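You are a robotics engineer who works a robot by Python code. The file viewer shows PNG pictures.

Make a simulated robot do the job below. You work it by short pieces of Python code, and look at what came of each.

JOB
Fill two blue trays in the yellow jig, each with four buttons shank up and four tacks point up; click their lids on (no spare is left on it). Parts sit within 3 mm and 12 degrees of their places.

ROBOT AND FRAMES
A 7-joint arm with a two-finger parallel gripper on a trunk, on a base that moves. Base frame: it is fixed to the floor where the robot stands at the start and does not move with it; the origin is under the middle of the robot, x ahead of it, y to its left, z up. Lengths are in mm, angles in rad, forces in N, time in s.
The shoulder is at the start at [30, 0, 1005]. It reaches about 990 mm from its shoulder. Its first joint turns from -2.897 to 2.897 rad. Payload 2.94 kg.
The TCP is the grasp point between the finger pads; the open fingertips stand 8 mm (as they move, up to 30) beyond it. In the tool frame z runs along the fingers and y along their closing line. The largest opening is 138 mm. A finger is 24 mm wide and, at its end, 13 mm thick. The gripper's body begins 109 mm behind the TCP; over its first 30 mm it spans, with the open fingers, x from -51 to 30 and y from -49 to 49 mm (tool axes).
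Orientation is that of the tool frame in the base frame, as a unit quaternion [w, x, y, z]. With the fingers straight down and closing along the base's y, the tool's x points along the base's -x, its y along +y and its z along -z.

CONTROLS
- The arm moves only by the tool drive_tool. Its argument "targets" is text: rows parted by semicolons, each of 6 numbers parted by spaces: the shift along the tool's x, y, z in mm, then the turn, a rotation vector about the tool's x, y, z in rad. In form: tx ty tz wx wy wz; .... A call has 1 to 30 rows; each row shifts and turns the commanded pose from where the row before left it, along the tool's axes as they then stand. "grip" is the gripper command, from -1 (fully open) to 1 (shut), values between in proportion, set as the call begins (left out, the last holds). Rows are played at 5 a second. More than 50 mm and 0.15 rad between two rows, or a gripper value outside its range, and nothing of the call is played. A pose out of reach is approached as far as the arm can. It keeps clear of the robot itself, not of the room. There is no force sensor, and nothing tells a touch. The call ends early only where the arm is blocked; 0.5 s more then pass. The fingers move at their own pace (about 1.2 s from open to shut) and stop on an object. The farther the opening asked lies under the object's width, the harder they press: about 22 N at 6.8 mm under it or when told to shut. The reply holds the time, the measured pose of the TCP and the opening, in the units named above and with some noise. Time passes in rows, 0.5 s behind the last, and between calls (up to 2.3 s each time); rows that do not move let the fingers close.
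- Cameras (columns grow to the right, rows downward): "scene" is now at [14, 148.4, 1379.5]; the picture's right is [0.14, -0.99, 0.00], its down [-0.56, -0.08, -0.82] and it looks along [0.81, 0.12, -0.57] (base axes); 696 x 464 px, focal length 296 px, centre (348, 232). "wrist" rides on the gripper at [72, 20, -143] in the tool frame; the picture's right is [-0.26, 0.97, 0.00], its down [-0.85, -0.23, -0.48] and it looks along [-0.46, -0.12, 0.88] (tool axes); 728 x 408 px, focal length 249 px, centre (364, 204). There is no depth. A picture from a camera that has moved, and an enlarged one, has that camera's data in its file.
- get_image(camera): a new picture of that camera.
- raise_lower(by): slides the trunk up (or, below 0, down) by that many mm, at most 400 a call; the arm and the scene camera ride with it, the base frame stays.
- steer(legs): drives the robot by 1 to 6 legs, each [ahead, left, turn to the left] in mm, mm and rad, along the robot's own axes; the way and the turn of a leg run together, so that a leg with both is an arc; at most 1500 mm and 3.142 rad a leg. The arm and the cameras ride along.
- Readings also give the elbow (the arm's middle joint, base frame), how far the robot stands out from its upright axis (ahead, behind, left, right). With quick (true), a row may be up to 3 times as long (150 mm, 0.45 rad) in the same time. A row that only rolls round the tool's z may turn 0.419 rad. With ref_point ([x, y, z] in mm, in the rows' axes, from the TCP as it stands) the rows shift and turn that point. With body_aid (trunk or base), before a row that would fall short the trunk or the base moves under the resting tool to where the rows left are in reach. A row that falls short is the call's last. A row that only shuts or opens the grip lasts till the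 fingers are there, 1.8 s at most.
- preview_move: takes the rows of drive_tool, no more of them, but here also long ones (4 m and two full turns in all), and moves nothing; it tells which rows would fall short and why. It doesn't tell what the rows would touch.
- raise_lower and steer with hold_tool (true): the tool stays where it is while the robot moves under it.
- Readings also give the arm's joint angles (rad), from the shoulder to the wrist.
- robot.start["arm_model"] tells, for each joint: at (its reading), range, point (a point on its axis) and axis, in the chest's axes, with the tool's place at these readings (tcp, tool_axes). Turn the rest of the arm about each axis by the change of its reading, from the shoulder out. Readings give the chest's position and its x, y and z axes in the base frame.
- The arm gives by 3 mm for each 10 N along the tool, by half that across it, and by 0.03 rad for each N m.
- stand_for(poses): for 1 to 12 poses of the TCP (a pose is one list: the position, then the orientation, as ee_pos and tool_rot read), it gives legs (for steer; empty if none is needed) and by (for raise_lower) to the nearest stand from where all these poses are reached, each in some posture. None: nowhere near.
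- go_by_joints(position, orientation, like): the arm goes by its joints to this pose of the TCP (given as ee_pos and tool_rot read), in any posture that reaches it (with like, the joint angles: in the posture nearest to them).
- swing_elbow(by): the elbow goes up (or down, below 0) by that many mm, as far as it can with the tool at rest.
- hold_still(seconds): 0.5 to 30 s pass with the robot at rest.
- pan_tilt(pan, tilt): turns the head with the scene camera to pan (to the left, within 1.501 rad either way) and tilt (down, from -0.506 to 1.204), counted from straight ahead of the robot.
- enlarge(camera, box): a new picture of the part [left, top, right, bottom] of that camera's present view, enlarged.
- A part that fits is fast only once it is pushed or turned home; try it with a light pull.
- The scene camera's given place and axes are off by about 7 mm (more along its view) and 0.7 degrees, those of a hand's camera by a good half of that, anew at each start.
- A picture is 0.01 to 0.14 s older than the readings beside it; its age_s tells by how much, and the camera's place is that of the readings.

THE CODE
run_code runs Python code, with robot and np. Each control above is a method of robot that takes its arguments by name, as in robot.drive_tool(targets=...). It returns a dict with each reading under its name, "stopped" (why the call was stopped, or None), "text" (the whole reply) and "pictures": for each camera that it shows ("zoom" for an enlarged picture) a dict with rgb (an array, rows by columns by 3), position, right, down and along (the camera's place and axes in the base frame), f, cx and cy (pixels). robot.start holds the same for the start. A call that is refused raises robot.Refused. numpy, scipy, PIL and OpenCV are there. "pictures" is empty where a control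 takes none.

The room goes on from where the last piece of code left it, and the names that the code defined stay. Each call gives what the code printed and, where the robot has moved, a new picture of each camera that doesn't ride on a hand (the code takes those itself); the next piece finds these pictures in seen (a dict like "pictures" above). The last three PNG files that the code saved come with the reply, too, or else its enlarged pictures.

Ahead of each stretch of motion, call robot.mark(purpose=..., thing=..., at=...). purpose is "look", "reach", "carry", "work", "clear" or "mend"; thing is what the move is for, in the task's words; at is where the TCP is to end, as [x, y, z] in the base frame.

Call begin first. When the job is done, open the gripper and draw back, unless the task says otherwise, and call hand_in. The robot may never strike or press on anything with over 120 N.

Request:
begin()

```text
The code runs in /workdir/runs/start0.
clock: 0.0
ee_pos: [432.9, 16.1, 1041.8]
tool_rot: [0.0, 0.0, 1.0, 0.0]
finger_gap: 138.0
joint angles: [0.031, 0.056, 0.077, 1.751, -0.003, 1.335, 0.045]
elbow: [84.5, 2.5, 1364.1]
trunk travel left (down, up): [-225.0, 229.0]
robot x, y, heading: [-2.9, 5.3, 0.001]
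stands out: [483.0, 283.0, 283.0, 283.0]
chest position: [0.9, 0.4, 1005.2]
chest axes: [[1.0, 0.0, 0.0], [0.0, 1.0, 0.0], [0.0, 0.0, 1.0]]
head pan, tilt: [0.141, 0.606]
at 0 s; pictures: scene
```

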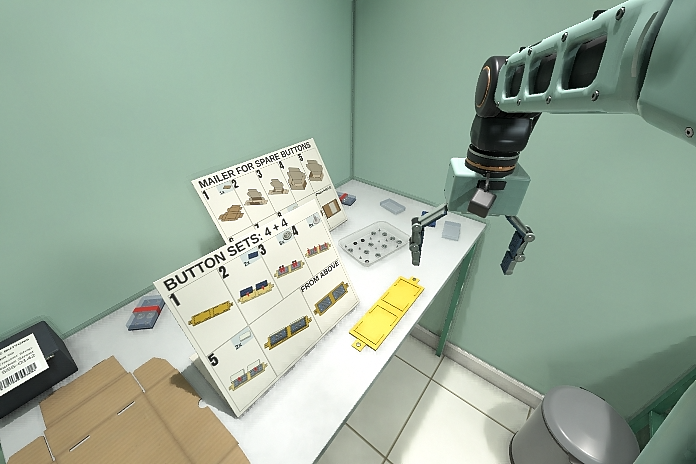

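```python
from PIL import Image
import json
def save(p,name):
    Image.fromarray(np.asarray(p['rgb']).astype(np.uint8)).save(name)
print(robot.start.keys())
print(robot.start['arm_model'])
for i,b in enumerate([[150,190,370,420],[320,170,480,290],[340,260,440,360]]):
    r=robot.enlarge(camera='scene',box=b)
    p=r['pictures']['zoom']; save(p,f'z{i}.png'); print({k:v for k,v in p.items() if k!='rgb'},p['rgb'].shape)
```

```text
dict_keys(['stopped', 'text', 'clock', 'ee_pos', 'tool_rot', 'finger_gap', 'joint angles', 'elbow', 'trunk travel left (down, up)', 'robot x, y, heading', 'stands out', 'chest position', 'chest axes', 'head pan, tilt', 'pictures', 'arm_model'])
{'at': [0.03107, 0.05585, 0.0761, 1.75057, -0.00436, 1.33518, 0.04608], 'range': [[-2.86234, 2.86234], [-1.46608, 2.05949], [-2.56563, 2.56563], [0.03491, 2.56563], [-2.86234, 2.86234], [-2.00713, 2.00713], [-3.00197, 3.00197]], 'point': [[30.0, 0.0, -140.0], [30.0, 0.0, 0.0], [36.0, -0.2, 107.8], [84.2, 0.9, 357.5], [201.0, 6.2, 364.7], [432.2, 16.8, 309.1], [432.2, 16.8, 239.1]], 'axis': [[0.0, 0.0, -1.0], [0.031, 0.9995, 0.0], [0.0559, -0.0017, 0.9984], [-0.045, 0.999, 0.0043], [0.9714, 0.0448, -0.2333], [-0.046, 0.9989, 0.0], [0.0001, 0.0, -1.0]], 'slides': [False, False, False, False, False, False, False], 'tcp': [432.2, 16.8, 37.1], 'tool_axes': [[-1.0, 0.0, -0.0001], [0.0, 1.0, 0.0], [0.0001, 0.0, -1.0]]}
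{'position': array([  14. ,  148.4, 1379.5]), 'right': array([ 0.1407, -0.99  ,  0.    ]), 'down': array([-0.5633, -0.0801, -0.8223]), 'along': array([ 0.8141,  0.1157, -0.569 ]), 'f': 596.6, 'cx': 525.5, 'cy': 84.7, 'age_s': 0.047} (464, 696, 3)
{'position': array([  14. ,  148.4, 1379.5]), 'right': array([ 0.1407, -0.99  ,  0.    ]), 'down': array([-0.5633, -0.0801, -0.8223]), 'along': array([ 0.8141,  0.1157, -0.569 ]), 'f': 1143.5, 'cx': 146.9, 'cy': 239.7, 'age_s': 0.047} (464, 696, 3)
{'position': array([  14. ,  148.4, 1379.5]), 'right': array([ 0.1407, -0.99  ,  0.    ]), 'down': array([-0.5633, -0.0801, -0.8223]), 'along': array([ 0.8141,  0.1157, -0.569 ]), 'f': 1372.2, 'cx': 153.1, 'cy': -129.9, 'age_s': 0.047} (464, 696, 3)
at 0 s; pictures: z0.png, z1.png, z2.png
```

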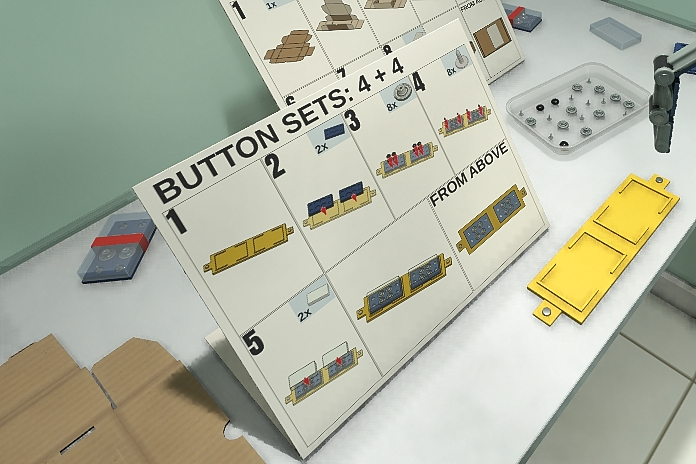

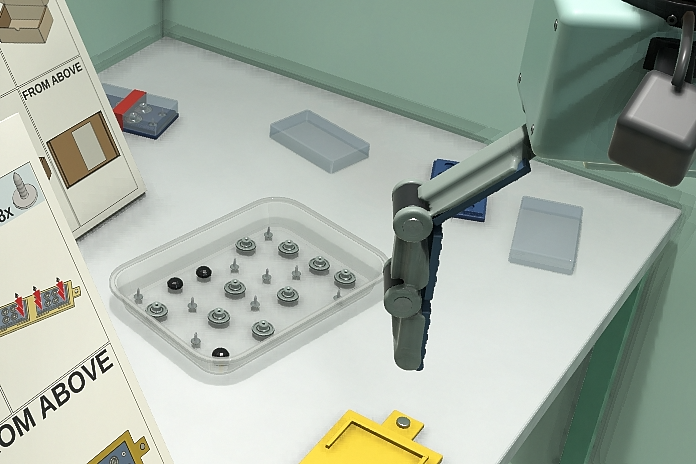

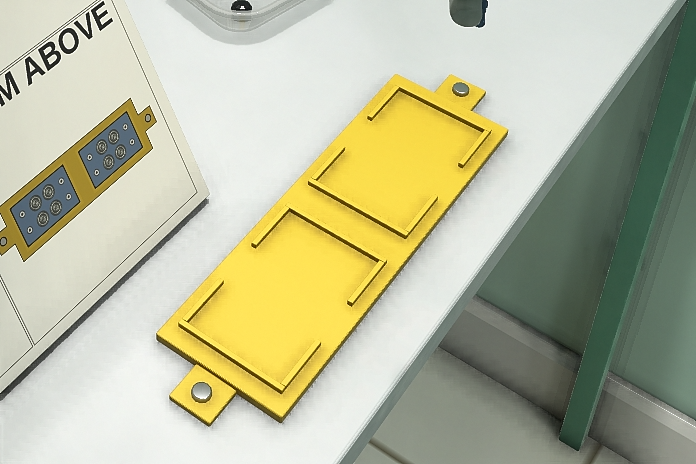

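```python
for i,b in enumerate([[225,205,341,283],[255,275,360,355],[215,325,300,400]]):
    r=robot.enlarge(camera='scene',box=b)
    p=r['pictures']['zoom']; save(p,f'z{i}.png')
```

```text
at 0 s; pictures: z0.png, z1.png, z2.png
```

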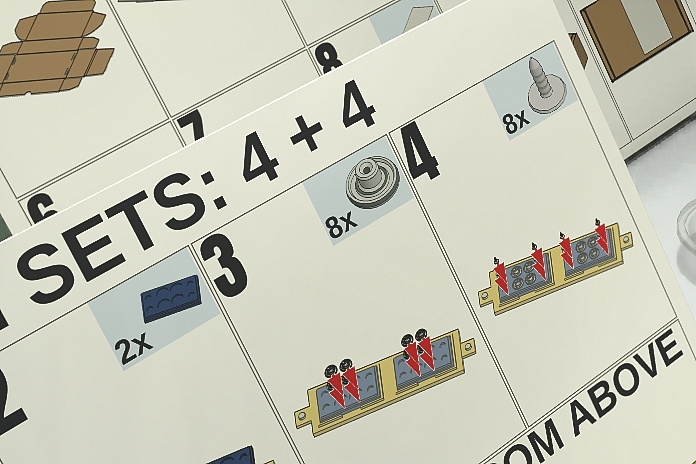

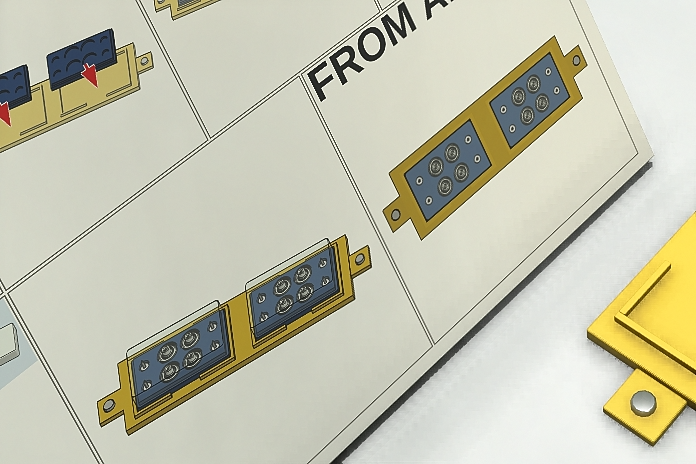

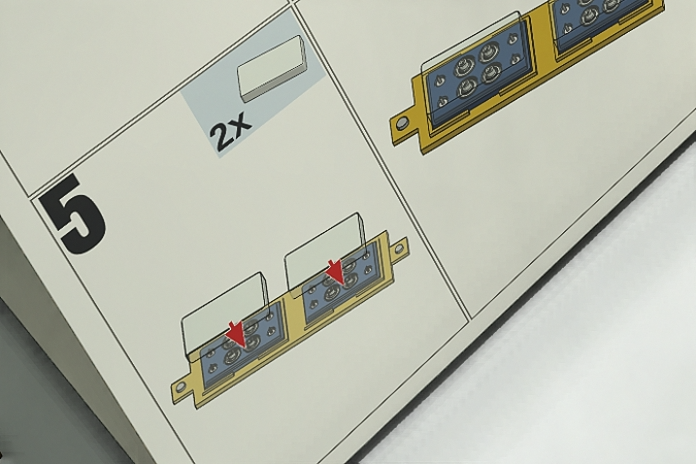

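```python
for i,b in enumerate([[335,215,415,275],[375,190,480,255]]):
    r=robot.enlarge(camera='scene',box=b)
    p=r['pictures']['zoom']; save(p,f'z{i}.png')
r=robot.get_image(camera='wrist'); p=r['pictures']['wrist']; save(p,'z2.png'); print({k:v for k,v in p.items() if k!='rgb'})
```

```text
{'position': array([ 360.2,   36.1, 1184.5]), 'right': array([2.618e-01, 9.651e-01, 3.000e-04]), 'down': array([ 0.8494, -0.2305,  0.4748]), 'along': array([ 0.4583, -0.124 , -0.8802]), 'f': 248.9, 'cx': 364.0, 'cy': 204.0, 'age_s': 0.048}
at 0 s; pictures: z0.png, z1.png, z2.png
```

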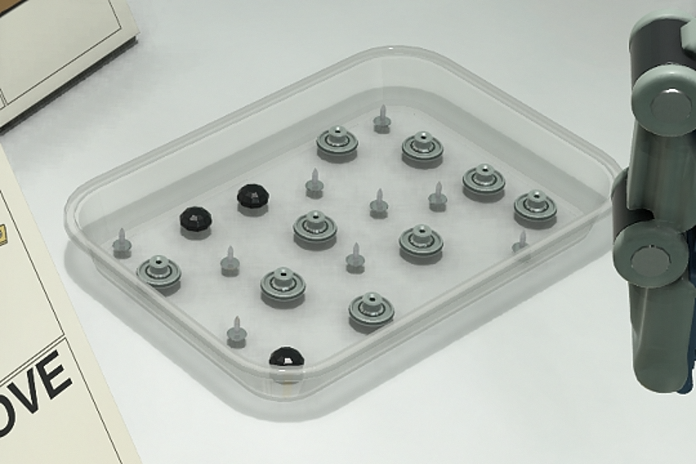

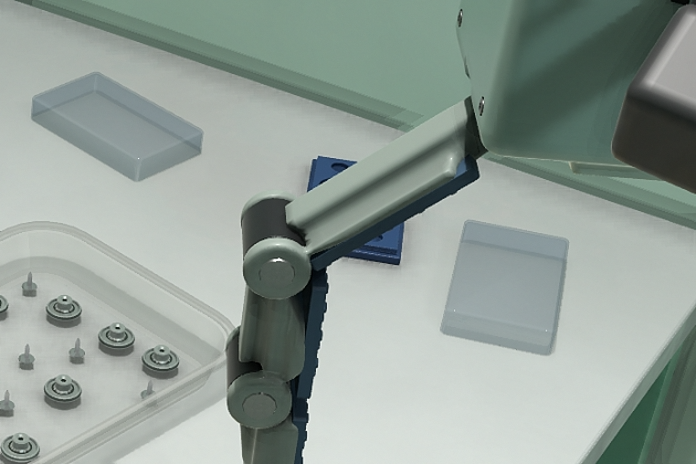

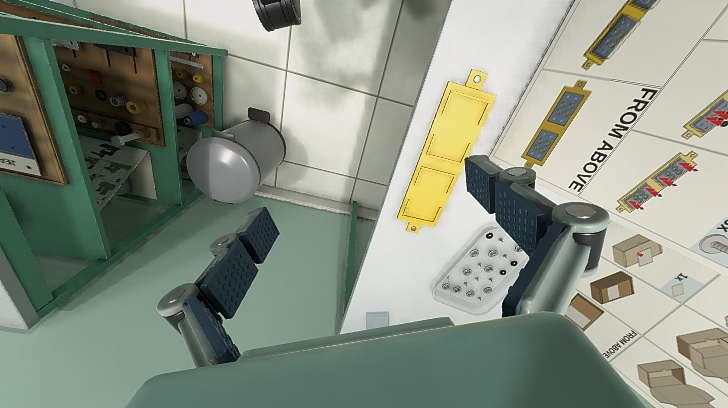

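```python
from scipy.spatial.transform import Rotation as Rot
import cv2
def ray(p,u,v):
    d=np.array(p['along'])+np.array(p['right'])*(u-p['cx'])/p['f']+np.array(p['down'])*(v-p['cy'])/p['f']
    return np.array(p['position'],float),d/np.linalg.norm(d)
def onz(p,u,v,z):
    o,d=ray(p,u,v); return o+d*(z-o[2])/d[2]
def proj(p,X):
    d=np.array(X,float)-p['position']; z=d@p['along']
    return np.array([p['cx']+p['f']*(d@p['right'])/z,p['cy']+p['f']*(d@p['down'])/z])
def tri(rays):
    A=np.zeros((3,3));b=np.zeros(3)
    for o,d in rays:
        M=np.eye(3)-np.outer(d,d);A+=M;b+=M@o
    X=np.linalg.solve(A,b)
    return X,[float(np.linalg.norm(np.cross(X-o,d))) for o,d in rays]
def zoom(cam,box,name=None):
    p=robot.enlarge(camera=cam,box=[int(x) for x in box])['pictures']['zoom']
    if name: save(p,name)
    return p
np.set_printoptions(precision=2,suppress=True)
S0=robot.get_image(camera='scene')['pictures']['scene']
W0=robot.get_image(camera='wrist')['pictures']['wrist']
zs=zoom('scene',[340,260,440,360])
zw=zoom('wrist',[360,50,560,250],'z0.png')
zw2=zoom('wrist',[340,200,580,340],'z1.png')
print({k:v for k,v in zw.items() if k!='rgb'})
print(tri([ray(zs,202,391),ray(W0,477,78)]))
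print(tri([ray(zs,460,89),ray(W0,413,229)]))
```

```text
{'position': array([ 360.2,   36.1, 1184.5]), 'right': array([0.26, 0.97, 0.  ]), 'down': array([ 0.85, -0.23,  0.47]), 'along': array([ 0.46, -0.12, -0.88]), 'f': 507.8, 'cx': 168.2, 'cy': 314.2, 'age_s': 0.048}
(array([409.78, 181.67, 804.12]), [0.7424394956753914, 0.7424394956754797])
(array([621.94,  54.07, 817.18]), [1.153269176958425, 1.1532691769583479])
at 0 s; pictures: z0.png, z1.png
```

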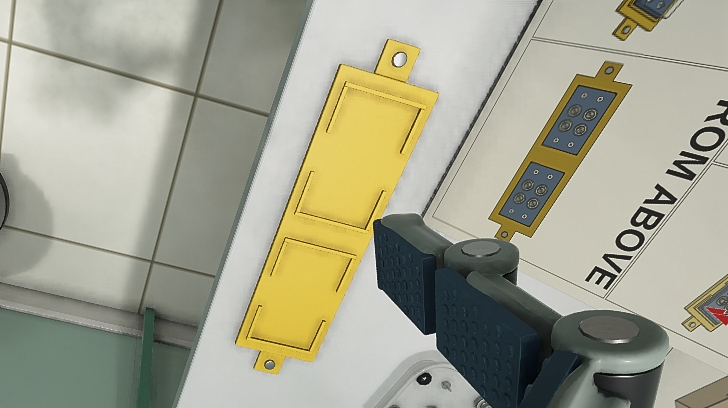

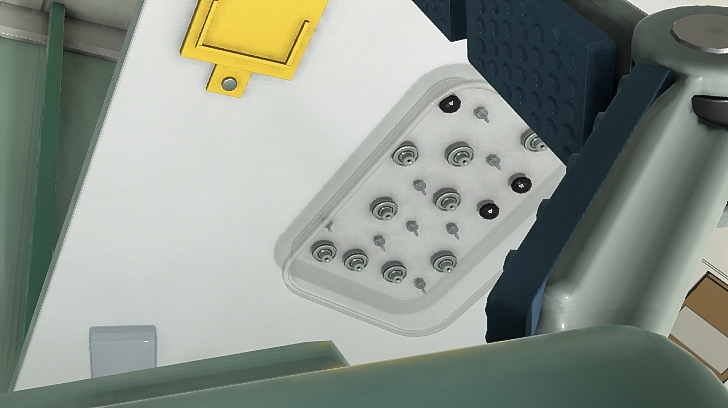

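```python
def topview(p,x0,x1,y0,y1,z,s=1.0):
    # image up = +x, left = +y
    xs=np.arange(x1,x0,-1/s); ys=np.arange(y1,y0,-1/s)
    X,Y=np.meshgrid(xs,ys,indexing='ij')
    D=np.stack([X,Y,np.full_like(X,z)],-1)-p['position']
    zz=D@p['along']
    u=p['cx']+p['f']*(D@p['right'])/zz; v=p['cy']+p['f']*(D@p['down'])/zz
    return cv2.remap(np.asarray(p['rgb']).astype(np.uint8),u.astype(np.float32),v.astype(np.float32),cv2.INTER_CUBIC)
def grid(im,x0,x1,y0,y1,s,step=100):
    im=im.copy()
    for x in range(int(np.ceil(x0/step))*step,int(x1),step):
        r=int((x1-x)*s); cv2.line(im,(0,r),(im.shape[1],r),(255,0,0),1); cv2.putText(im,str(x),(2,r-2),0,0.4,(255,0,0),1)
    for y in range(int(np.ceil(y0/step))*step,int(y1),step):
        c=int((y1-y)*s); cv2.line(im,(c,0),(c,im.shape[0]),(255,0,0),1); cv2.putText(im,str(y),(c+2,12),0,0.4,(255,0,0),1)
    return im
zs=zoom('scene',[130,150,520,440])
im=topview(zs,100,1300,-400,800,800,0.8)
Image.fromarray(grid(im,100,1300,-400,800,0.8)).save('top.png')
```

```text
at 0 s; pictures: top.png
```

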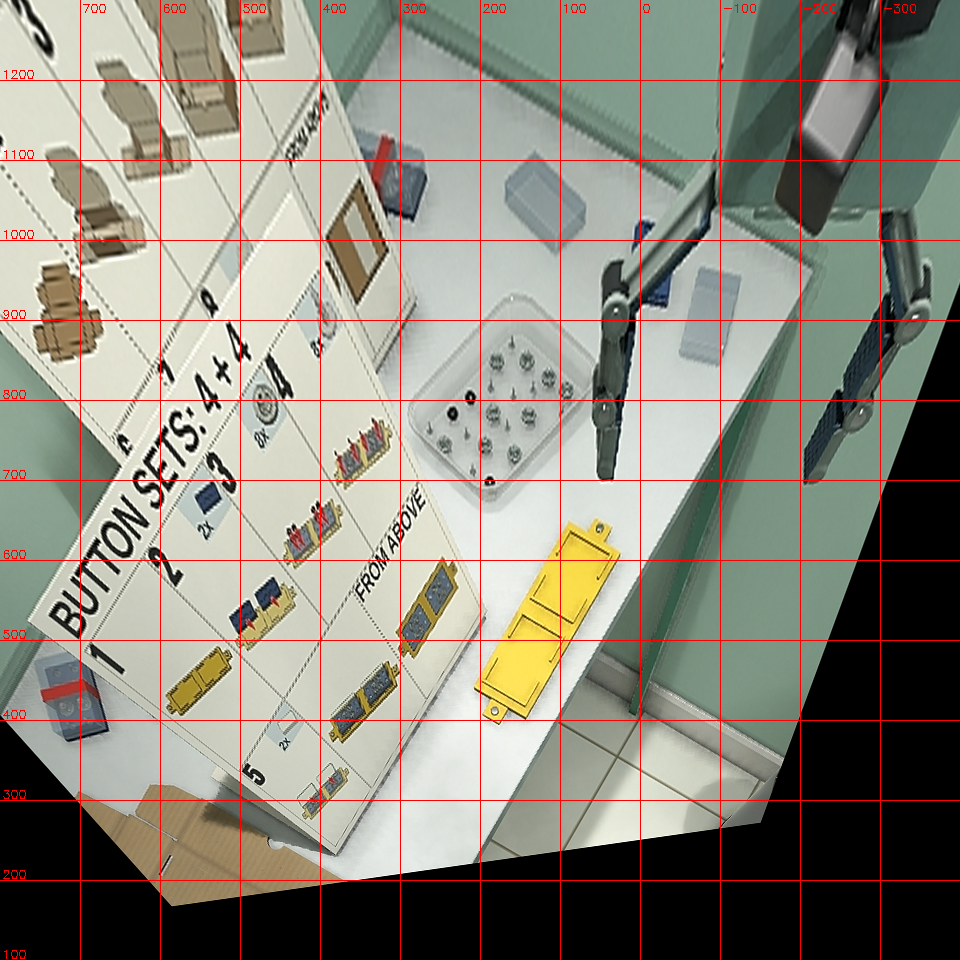

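```python
zw=zoom('wrist',[0,0,400,224],'z0.png')
zs=zoom('scene',[400,267,696,464],'z1.png')
print(tri([ray(S0,590,428),ray(W0,222,168)]))
a=topview(W0,-200,1400,-1200,400,0,0.5); b=topview(S0,-200,1400,-1200,400,0,0.5)
Image.fromarray(np.hstack([grid(a,-200,1400,-1200,400,0.5,200),grid(b,-200,1400,-1200,400,0.5,200)])).save('top.png')
```

```text
(array([ 523.72, -532.18,  354.37]), [6.10716498293498, 6.107164982935284])
at 0 s; pictures: z0.png, z1.png, top.png
```

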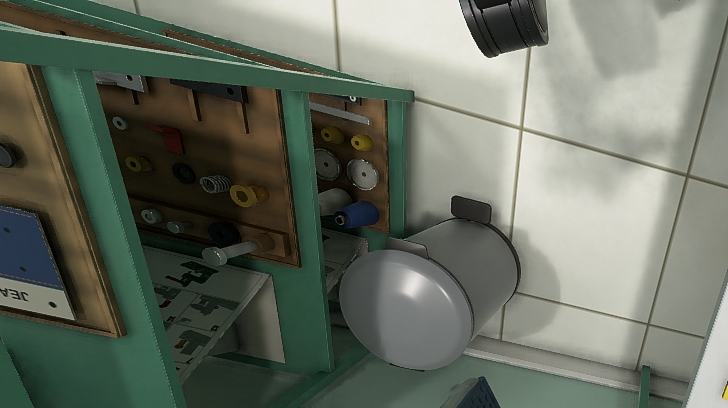

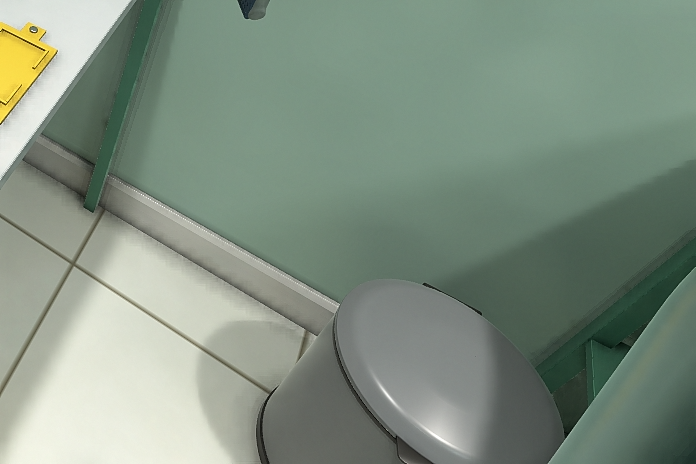

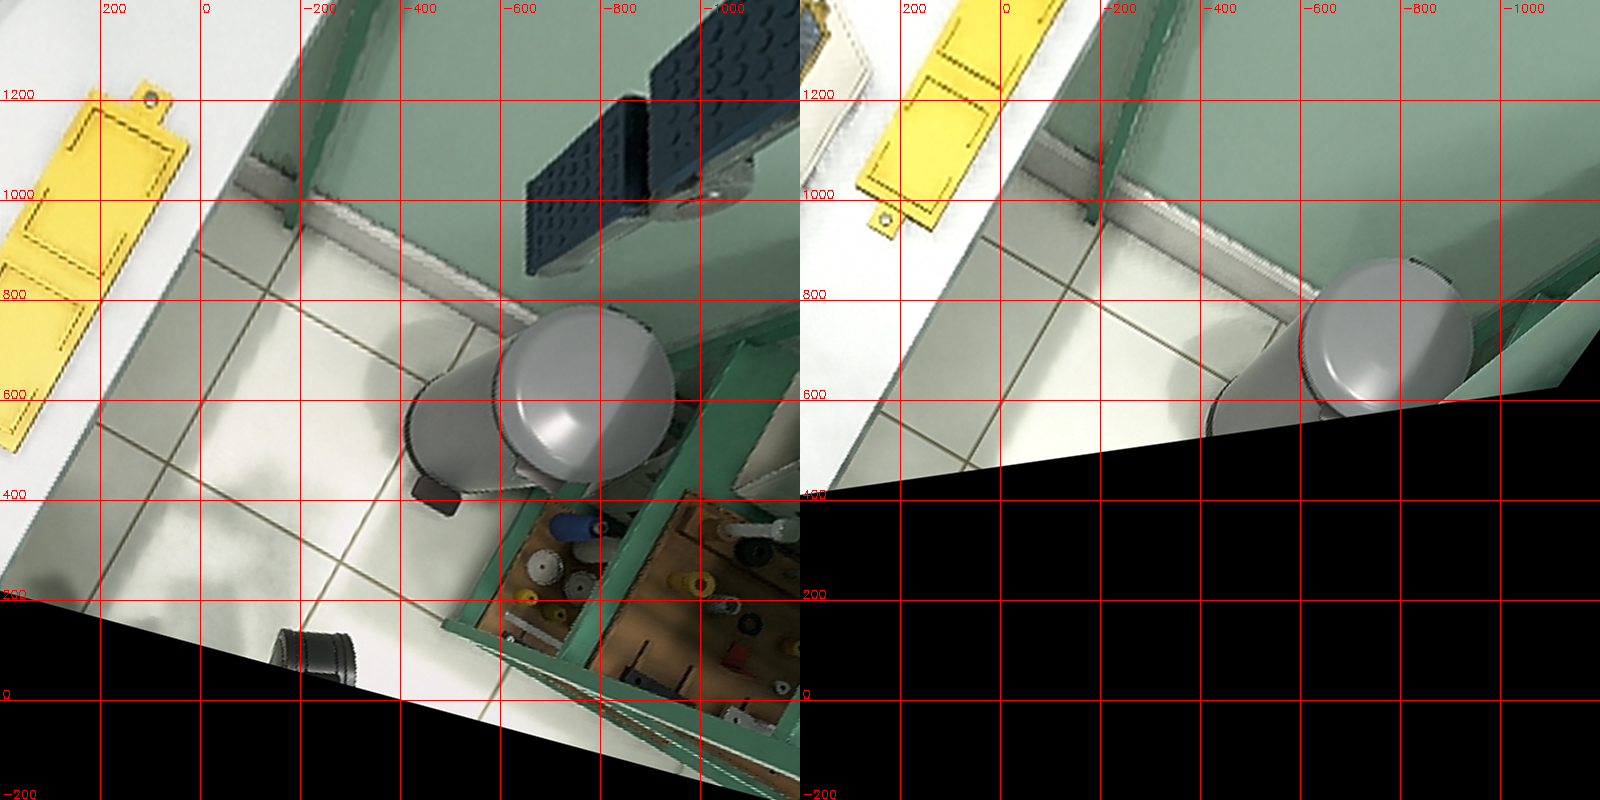

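```python
robot.mark(purpose='look',thing='floor beside the table',at=[433,16,1042])
r=robot.pan_tilt(pan=-0.35,tilt=1.15); print(r['text'])
def qdown(yaw):
    # tool down; yaw=0: tool x along -x base
    R=Rot.from_euler('z',yaw).as_matrix()@np.diag([-1,1,-1.])
    q=Rot.from_matrix(R).as_quat(); return [float(q[3]),float(q[0]),float(q[1]),float(q[2])]
poses=[[470,145,815]+qdown(-0.5),[575,85,815]+qdown(-0.5),[790,170,815]+qdown(0.3),[1040,120,815]+qdown(0.7),[900,-85,815]+qdown(0),[970,-15,815]+qdown(0)]
print(robot.stand_for(poses=poses)['text'])
```

```text
clock: 1.4
ee_pos: [432.9, 16.1, 1041.8]
tool_rot: [0.0, 0.0, 1.0, 0.0]
finger_gap: 138.0
joint angles: [0.031, 0.056, 0.077, 1.751, -0.003, 1.335, 0.045]
elbow: [84.5, 2.5, 1364.1]
trunk travel left (down, up): [-225.0, 229.0]
robot x, y, heading: [-2.9, 5.3, 0.001]
stands out: [483.0, 283.0, 283.0, 283.0]
chest position: [0.9, 0.4, 1005.2]
chest axes: [[1.0, 0.0, 0.0], [0.0, 1.0, 0.0], [0.0, 0.0, 1.0]]
head pan, tilt: [-0.349, 1.15]
legs: [[450.0, -75.0, 0.0]]
by: -200.0
at 1 s; pictures: scene
```

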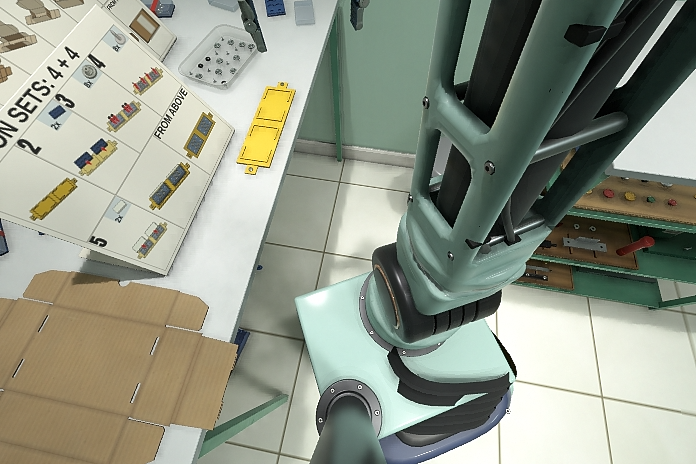

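```python
S1=seen['scene']; print({k:v for k,v in S1.items() if k!='rgb'})
for z in (820,845,865): print(z,[onz(S1,*uv,z) for uv in [(296,297),(513,378),(365,273),(350,410)]])
print([onz(S1,*uv,800) for uv in [(200,455),(290,170),(335,20)]])
print([onz(S1,*uv,0) for uv in [(286,397),(260,267),(340,160)]])
zoom('scene',[180,230,530,464],'z0.png')
zoom('scene',[130,0,370,180],'z1.png');
```

```text
{'position': array([ -20.9,  113.5, 1335.3]), 'right': array([-0.34, -0.94,  0.  ]), 'down': array([-0.86,  0.31, -0.41]), 'along': array([ 0.38, -0.14, -0.91]), 'f': 295.7, 'cx': 348.0, 'cy': 232.0, 'age_s': 0.04}
820 [array([110.22, 161.9 , 820.  ]), array([-127.83, -122.14,  820.  ]), array([109.21,  33.54, 820.  ]), array([-81.04, 132.24, 820.  ])]
845 [array([103.86, 159.55, 845.  ]), array([-122.64, -110.71,  845.  ]), array([102.89,  37.42, 845.  ]), array([-78.12, 131.33, 845.  ])]
865 [array([ 98.77, 157.67, 865.  ]), array([-118.49, -101.56,  865.  ]), array([ 97.84,  40.52, 865.  ]), array([-75.79, 130.61, 865.  ])]
[array([-61.22, 361.85, 800.  ]), array([387.  ,  99.84, 800.  ]), array([ 853.6 , -165.02,  800.  ])]
[array([-48.25, 384.78,   0.  ]), array([512.32, 359.13,   0.  ]), array([ 966.4 , -199.25,    0.  ])]
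at 1 s; pictures: z0.png, z1.png
```

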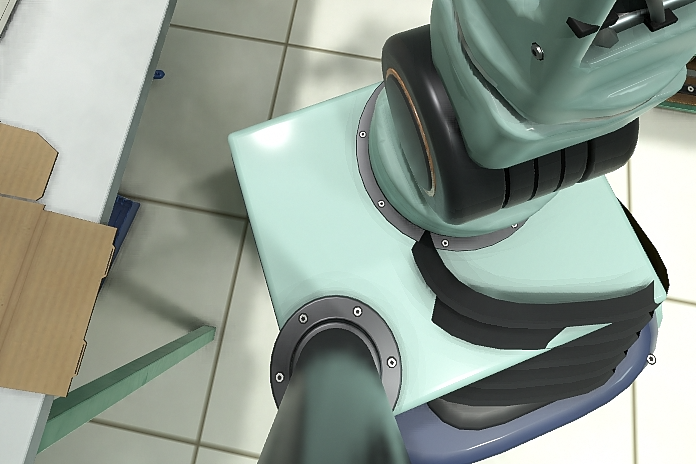

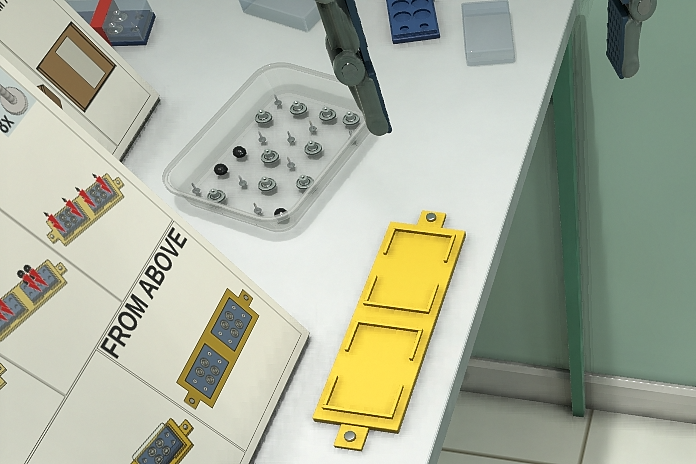

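```python
zoom('scene',[190,300,306,377],'z0.png')
zoom('scene',[210,230,326,307],'z1.png')
zoom('scene',[215,0,331,77],'z2.png');
```

```text
at 1 s; pictures: z0.png, z1.png, z2.png
```

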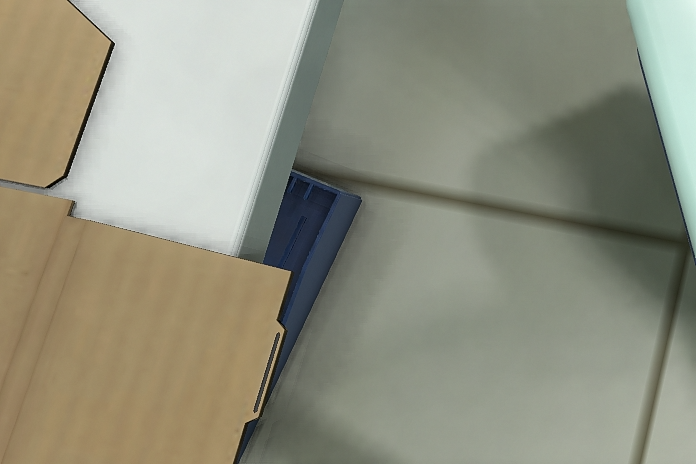

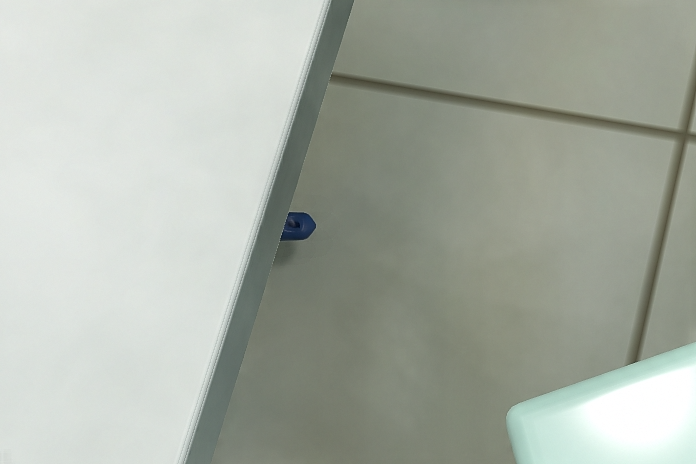

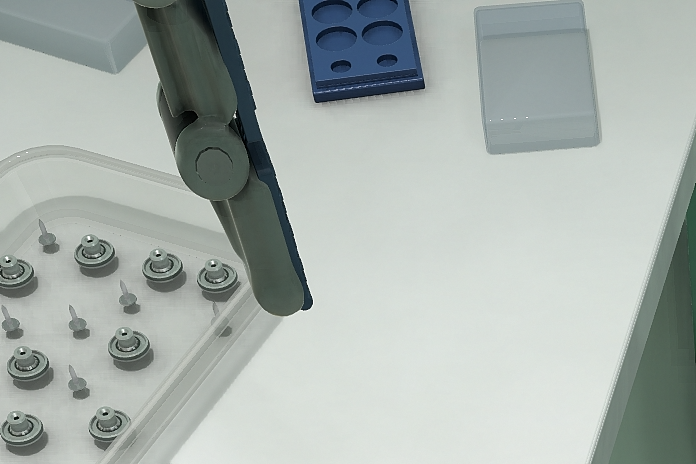

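```python
def q2R(q): return Rot.from_quat([q[1],q[2],q[3],q[0]]).as_matrix()
def Rd(yaw): return Rot.from_euler('z',yaw).as_matrix()@np.diag([-1,1,-1.])
def rows_from(p0,R0,poses):
    rows=[];p=np.array(p0,float);R=R0
    for q,Q in poses:
        t=R.T@(np.array(q)-p); w=Rot.from_matrix(R.T@Q).as_rotvec()
        rows.append(np.r_[t,w]); p=np.array(q,float);R=Q
    return rows
def fmt(rows): return '; '.join(' '.join(f'{x:.3f}' if i<3 else f'{x:.5f}' for i,x in enumerate(r)) for r in rows)
e=np.array([0.871,-0.491]); nn=np.array([0.491,0.871])
def prev_stand(t,n,h,targets,dz=0):
    c=t*e+n*nn; Rz=Rot.from_euler('z',-h).as_matrix()
    ps=[(Rz@np.array([x-c[0],y-c[1],z-dz]),Rd(yaw-h)) for x,y,z,yaw in targets]
    print(c,[np.round(p[0]) for p in ps])
    print(robot.preview_move(targets=fmt(rows_from([432.9,16.1,1041.8],Rd(0),ps)))['text'])
T=[(970,-15,900,0),(970,-15,810,0),(470,145,900,-0.51),(470,145,810,-0.51),(575,85,810,-0.51),(575,85,900,-0.51),(1030,120,880,0.7),(1030,120,815,0.7)]
prev_stand(370,90,0.45,T)
prev_stand(370,90,0.45,T,100)
```

```text
[ 366.46 -103.28] [array([ 582., -183.,  900.]), array([ 582., -183.,  810.]), array([201., 179., 900.]), array([201., 179., 810.]), array([270.,  79., 810.]), array([270.,  79., 900.]), array([695., -88., 880.]), array([695., -88., 815.])]
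would fall short: row 4, 5 (row 4: joint 4 at its end (1 is at the shoulder); short by 21.0 mm and 0.0 rad; another posture of the arm reaches the last pose; with body_aid the robot looks for a place from which the rows are in reach)
[ 366.46 -103.28] [array([ 582., -183.,  800.]), array([ 582., -183.,  710.]), array([201., 179., 800.]), array([201., 179., 710.]), array([270.,  79., 710.]), array([270.,  79., 800.]), array([695., -88., 780.]), array([695., -88., 715.])]
would fall short: row 3, 4, 5, 6 (row 3: joint 4 at its end (1 is at the shoulder); short by 85.0 mm and 0.087 rad; another posture of the arm reaches the last pose; with body_aid the robot looks for a place from which the rows are in reach)
at 1 s; pictures: scene
```

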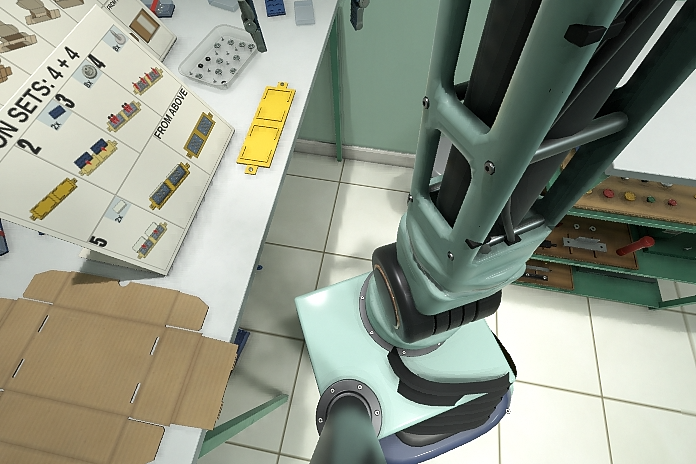

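```python
robot.mark(purpose='reach',thing='blue trays',at=[785,-25,1042])
r=robot.steer(legs=[[358,-108,0.15]]); print(r['text'])
robot.mark(purpose='look',thing='trays, lids, buttons and tacks',at=[785,-25,1042])
r=robot.pan_tilt(pan=0.25,tilt=0.9); print(r['text'])
```

```text
clock: 8.3
ee_pos: [765.7, -2.7, 1041.9]
tool_rot: [0.0, -0.068, 0.998, 0.0]
finger_gap: 138.0
joint angles: [0.031, 0.056, 0.077, 1.751, -0.003, 1.335, 0.045]
elbow: [427.5, -66.8, 1360.4]
trunk travel left (down, up): [-225.0, 229.0]
robot x, y, heading: [338.4, -82.1, 0.144]
stands out: [483.0, 283.0, 283.0, 283.0]
chest position: [339.5, -79.1, 1004.5]
chest axes: [[0.9906, 0.1369, 0.0], [-0.1369, 0.9906, 0.0], [0.0, 0.0, 1.0]]
head pan, tilt: [-0.349, 1.15]
stopped in leg 1: the robot was blocked (the scanner: something stands in the base's way); the commanded pose is now the measured one
clock: 9.7
ee_pos: [765.7, -2.7, 1041.9]
tool_rot: [0.0, -0.068, 0.998, 0.0]
finger_gap: 138.0
joint angles: [0.031, 0.056, 0.077, 1.751, -0.003, 1.335, 0.045]
elbow: [427.5, -66.8, 1360.4]
trunk travel left (down, up): [-225.0, 229.0]
robot x, y, heading: [338.4, -82.1, 0.144]
stands out: [483.0, 283.0, 283.0, 283.0]
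chest position: [339.5, -79.1, 1004.5]
chest axes: [[0.9906, 0.1369, 0.0], [-0.1369, 0.9906, 0.0], [0.0, 0.0, 1.0]]
head pan, tilt: [0.25, 0.901]
at 10 s; pictures: scene
```

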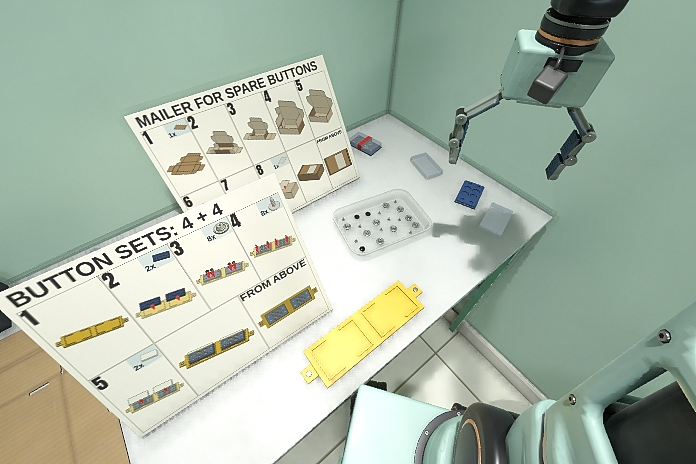

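```python
S2=seen['scene']; print({k:v for k,v in S2.items() if k!='rgb'})
Z2a=zoom('scene',[405,150,521,240],'z0.png')
Z2b=zoom('scene',[325,182,441,260],'z1.png')
Z2c=zoom('scene',[280,100,460,220],'z2.png')
```

```text
{'position': array([ 317.4,   74.4, 1353.4]), 'right': array([ 0.38, -0.93,  0.  ]), 'down': array([-0.73, -0.29, -0.62]), 'along': array([ 0.58,  0.23, -0.78]), 'f': 295.7, 'cx': 348.0, 'cy': 232.0, 'age_s': 0.038}
at 10 s; pictures: z0.png, z1.png, z2.png
```

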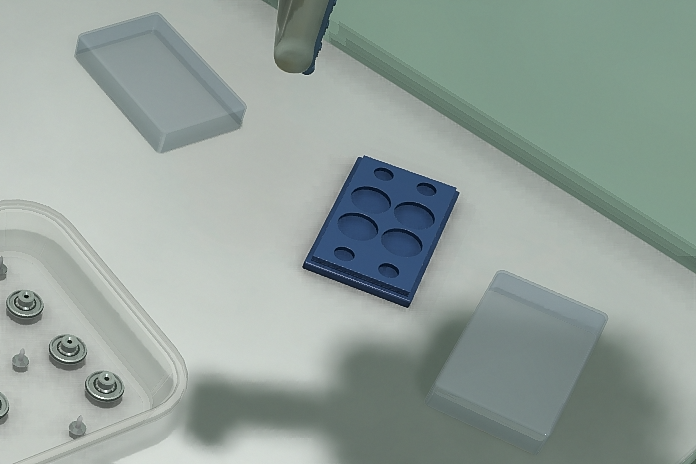

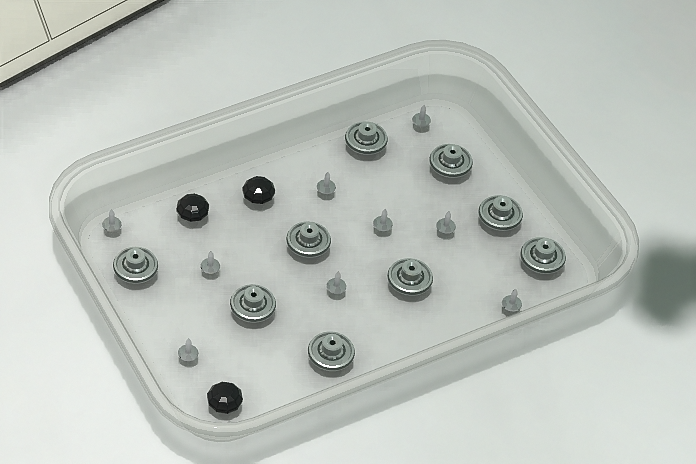

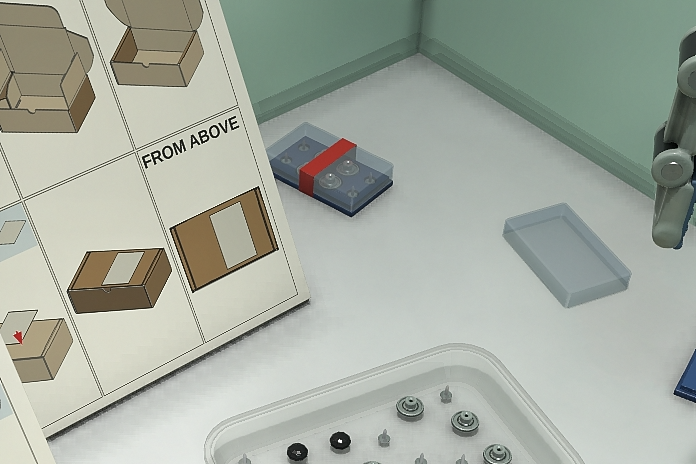

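```python
W1=robot.get_image(camera='wrist')['pictures']['wrist']; save(W1,'z0.png')
zoom('wrist',[440,0,728,200],'z1.png')
zoom('scene',[100,120,380,300],'z2.png');
```

```text
at 10 s; pictures: z0.png, z1.png, z2.png
```

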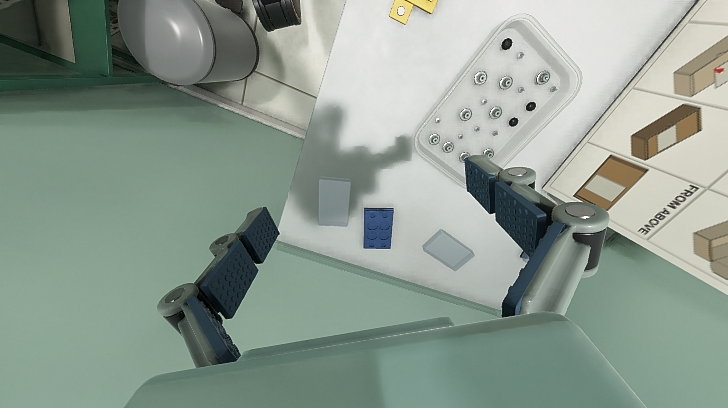

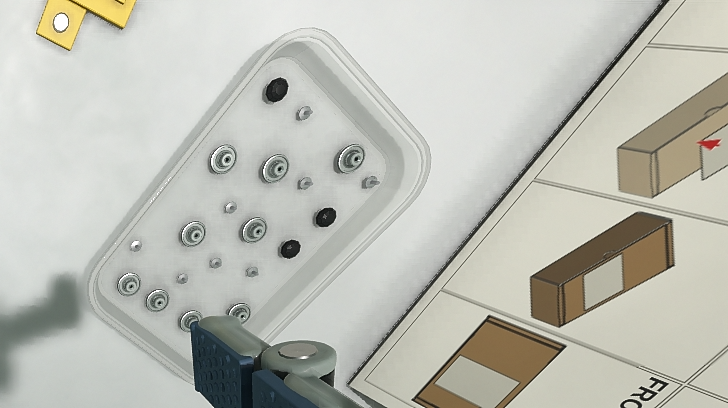

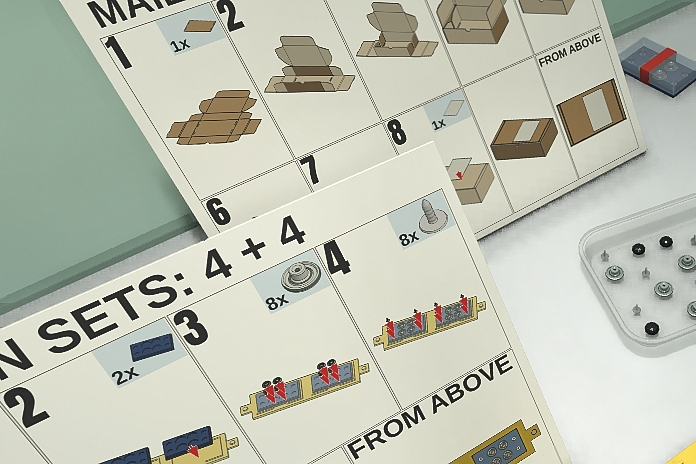

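```python
robot.mark(purpose='look',thing='second blue tray',at=[766,-3,1042])
r=robot.pan_tilt(pan=1.4,tilt=0.8); print(r['text'])
```

```text
clock: 11.4
ee_pos: [765.7, -2.7, 1041.9]
tool_rot: [0.0, -0.068, 0.998, 0.0]
finger_gap: 138.0
joint angles: [0.031, 0.056, 0.077, 1.751, -0.003, 1.335, 0.045]
elbow: [427.5, -66.8, 1360.4]
trunk travel left (down, up): [-225.0, 229.0]
robot x, y, heading: [338.4, -82.1, 0.144]
stands out: [483.0, 283.0, 283.0, 283.0]
chest position: [339.5, -79.1, 1004.5]
chest axes: [[0.9906, 0.1369, 0.0], [-0.1369, 0.9906, 0.0], [0.0, 0.0, 1.0]]
head pan, tilt: [1.4, 0.801]
at 11 s; pictures: scene
```

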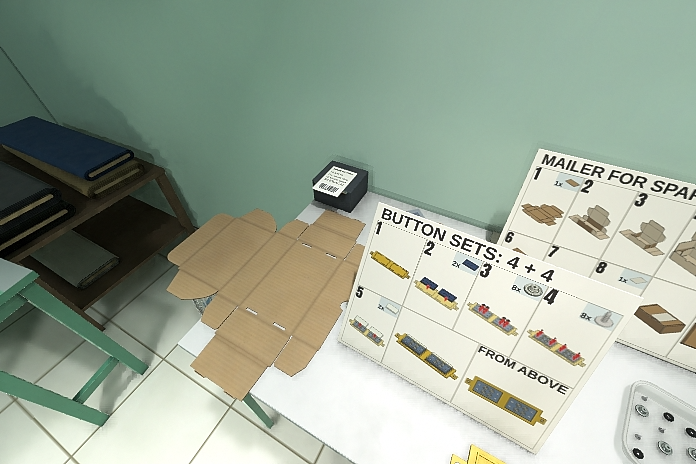

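```python
S3=seen['scene']
zoom('scene',[150,260,300,380],'z0.png')
zoom('scene',[330,170,560,320],'z1.png')
def tn(X): return np.array([X[0]*e[0]+X[1]*e[1],X[0]*nn[0]+X[1]*nn[1]]+list(X[2:]))
print('card1 TR',tri([ray(S2,274,174),ray(S0,322,197),ray(S3,643,297)]))
print('card1 TL',tri([ray(S0,152,284),ray(S3,379,203)]))
print('card1 BR',tri([ray(S2,333,313),ray(S0,360,305),ray(S3,533,454)]))
print('card2 BR',tri([ray(S2,359,179),ray(S0,347,219)]))
print('card2 TR',tri([ray(S2,322,54),ray(S0,311,138)]))
ims=[]
for p in (S0,S2,S3):
    ims.append(grid(topview(p,-100,1300,-300,900,805,0.5),-100,1300,-300,900,0.5,200))
Image.fromarray(np.hstack(ims)).save('top.png')
```

```text
card1 TR (array([ 573.2 ,  289.3 , 1079.44]), [2.1962848107301203, 5.545945296106962, 4.010256501811574])
card1 TL (array([ 310.4 ,  509.51, 1039.07]), [0.2827444406650167, 0.2827444406649048])
card1 BR (array([528.51, 191.28, 797.76]), [2.2426671281658086, 1.404935266324267, 3.4231582649363057])
card2 BR (array([885.42, 274.66, 824.62]), [1.4879675643027597, 1.4879675643030292])
card2 TR (array([ 993.45,  414.59, 1070.94]), [0.2780661991023976, 0.27806619910278674])
at 11 s; pictures: z0.png, z1.png, top.png
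```

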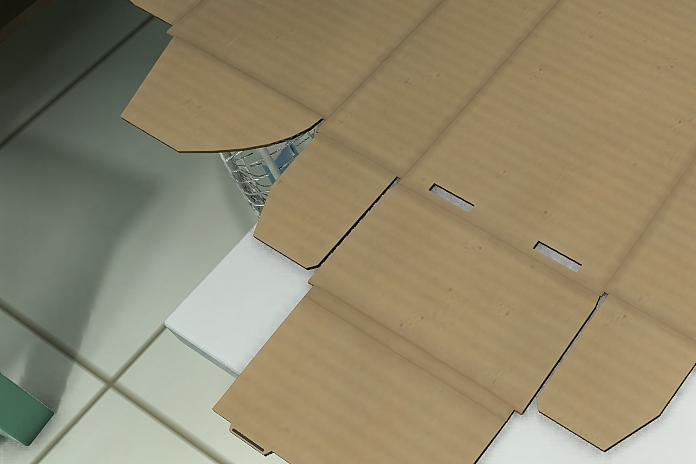

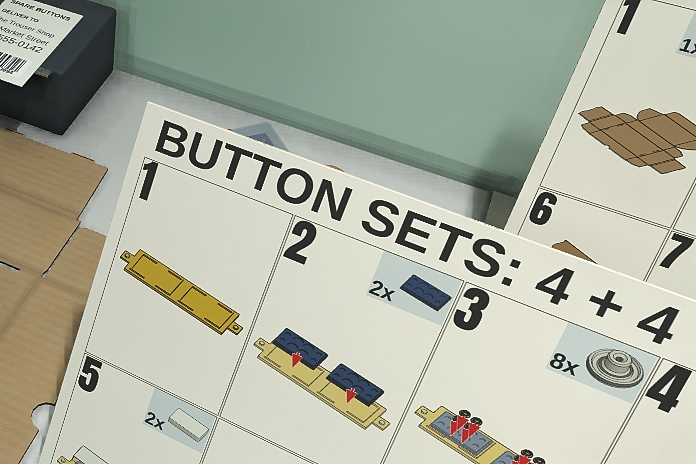

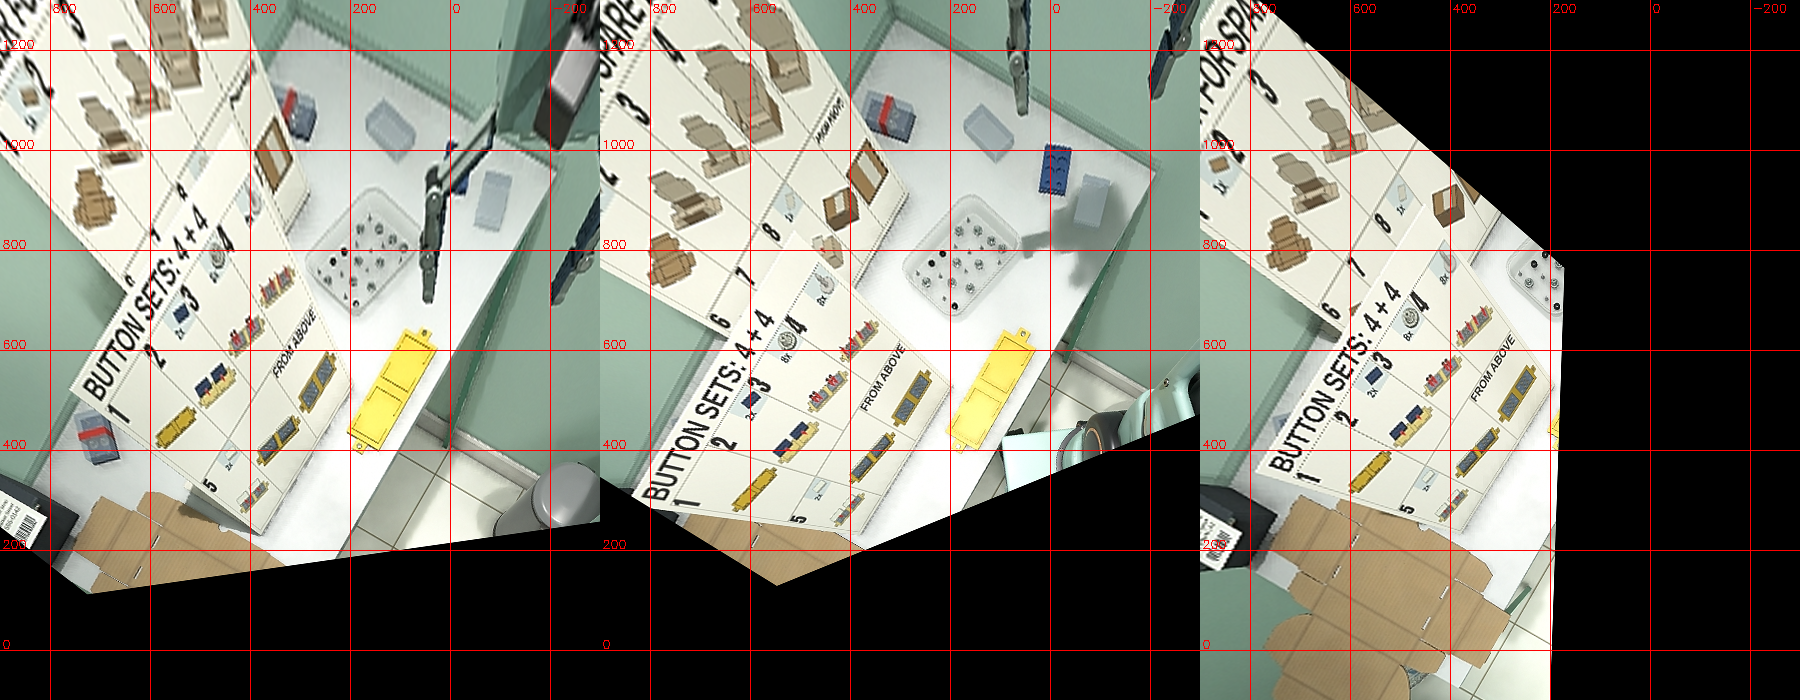

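```python
st=robot.get_image(camera='wrist'); print(st.keys())
Wp=st['pictures']['wrist']
Rt=q2R(st['tool_rot']) if 'tool_rot' in st else Rd(0.137)
pt=np.array(st['ee_pos']) if 'ee_pos' in st else np.array([765.7,-2.7,1041.9])
camR=Rt.T@np.stack([Wp['right'],Wp['down'],Wp['along']],1); camp=Rt.T@(Wp['position']-pt)
print(camR,camp, Wp['right'].tolist(), Wp['position'].tolist(), st.get('tool_rot'))
def vcam(p,R):
    M=R@camR; return dict(position=np.array(p)+R@camp,right=M[:,0],down=M[:,1],along=M[:,2],f=248.9,cx=364,cy=204)
for yaw in (0.5,0.7,0.9,1.1):
    c=vcam([766,-3,1042],Rd(yaw))
    print(yaw,[proj(c,[x,y,800]).round() for x,y in [(600,300),(600,450),(500,450),(450,550),(550,620)]])
```

```text
dict_keys(['stopped', 'text', 'taken', 'pictures'])
[[-0.26 -0.85 -0.46]
 [ 0.96 -0.23 -0.13]
 [ 0.   -0.48  0.88]] [  72.23   19.35 -142.1 ] [0.1282, 0.9917, -0.0007] [691.5, 6.6, 1184.0] None
0.5 [array([616.,  55.]), array([709.,  85.]), array([781.,  -5.]), array([893., -33.]), array([842.,  77.])]
0.7 [array([601., 110.]), array([669., 152.]), array([737.,  89.]), array([819.,  86.]), array([768., 168.])]
0.9 [array([580., 156.]), array([628., 205.]), array([690., 161.]), array([750., 172.]), array([701., 233.])]
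1.1 [array([555., 194.]), array([586., 246.]), array([643., 216.]), array([687., 234.]), array([639., 281.])]
at 11 s; pictures: none, as the robot has not moved
```

```python
from scipy.interpolate import CubicSpline, PchipInterpolator
state={'p':np.array([765.7,-2.7,1041.9]),'R':Rd(0.137)}
def yaw_of(R): return float(np.arctan2(-R[1,0],-R[0,0]))
def G(gap): return float(np.clip(1-2*gap/138,-1,1))
def upd(r,show=True):
    state['m']=np.array(r['ee_pos'],float); state['mR']=q2R(r['tool_rot']); state['r']=r
    if show: print('t',r['clock'],'pos',r['ee_pos'],'yaw %.4f'%yaw_of(state['mR']),'tilt',np.round(state['mR'][:2,2],4).tolist(),'gap',r['finger_gap'],'q',r['joint angles'],'chest',r['chest position'],'STOP' if r['stopped'] else '',r['stopped'] or '')
def play(poses,gap=None,grip=None,show=True,**kw):
    rows=rows_from(state['p'],state['R'],poses)
    if gap is not None: grip=G(gap)
    if grip is not None: kw['grip']=grip
    r=robot.drive_tool(targets=fmt(rows),**kw)
    upd(r,show)
    if r['stopped']:
        print(r['text']); state['p']=state['m'].copy(); state['R']=state['mR']
    else:
        state['p']=np.array(poses[-1][0],float); state['R']=poses[-1][1]
    return r
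def wpic(name=None):
    p=robot.get_image(camera='wrist')['pictures']['wrist']
    if name: save(p,name)
    return p
robot.mark(purpose='look',thing='second blue tray',at=[766,-3,1042])
r=play([(state['p'],Rd(y)) for y in (0.25,0.5,0.75,0.9)],gap=76)
W2=wpic('z0.png'); zoom('wrist',[480,60,728,300],'z1.png');
```

```text
t 12.7 pos [765.3, -2.9, 1042.3] yaw 0.8978 tilt [-0.0009, 0.0018] gap 76.2 q [0.051, 0.054, 0.096, 1.754, -0.003, 1.335, -0.716] chest [339.5, -79.1, 1004.5]
at 13 s; pictures: scene, z0.png, z1.png
```

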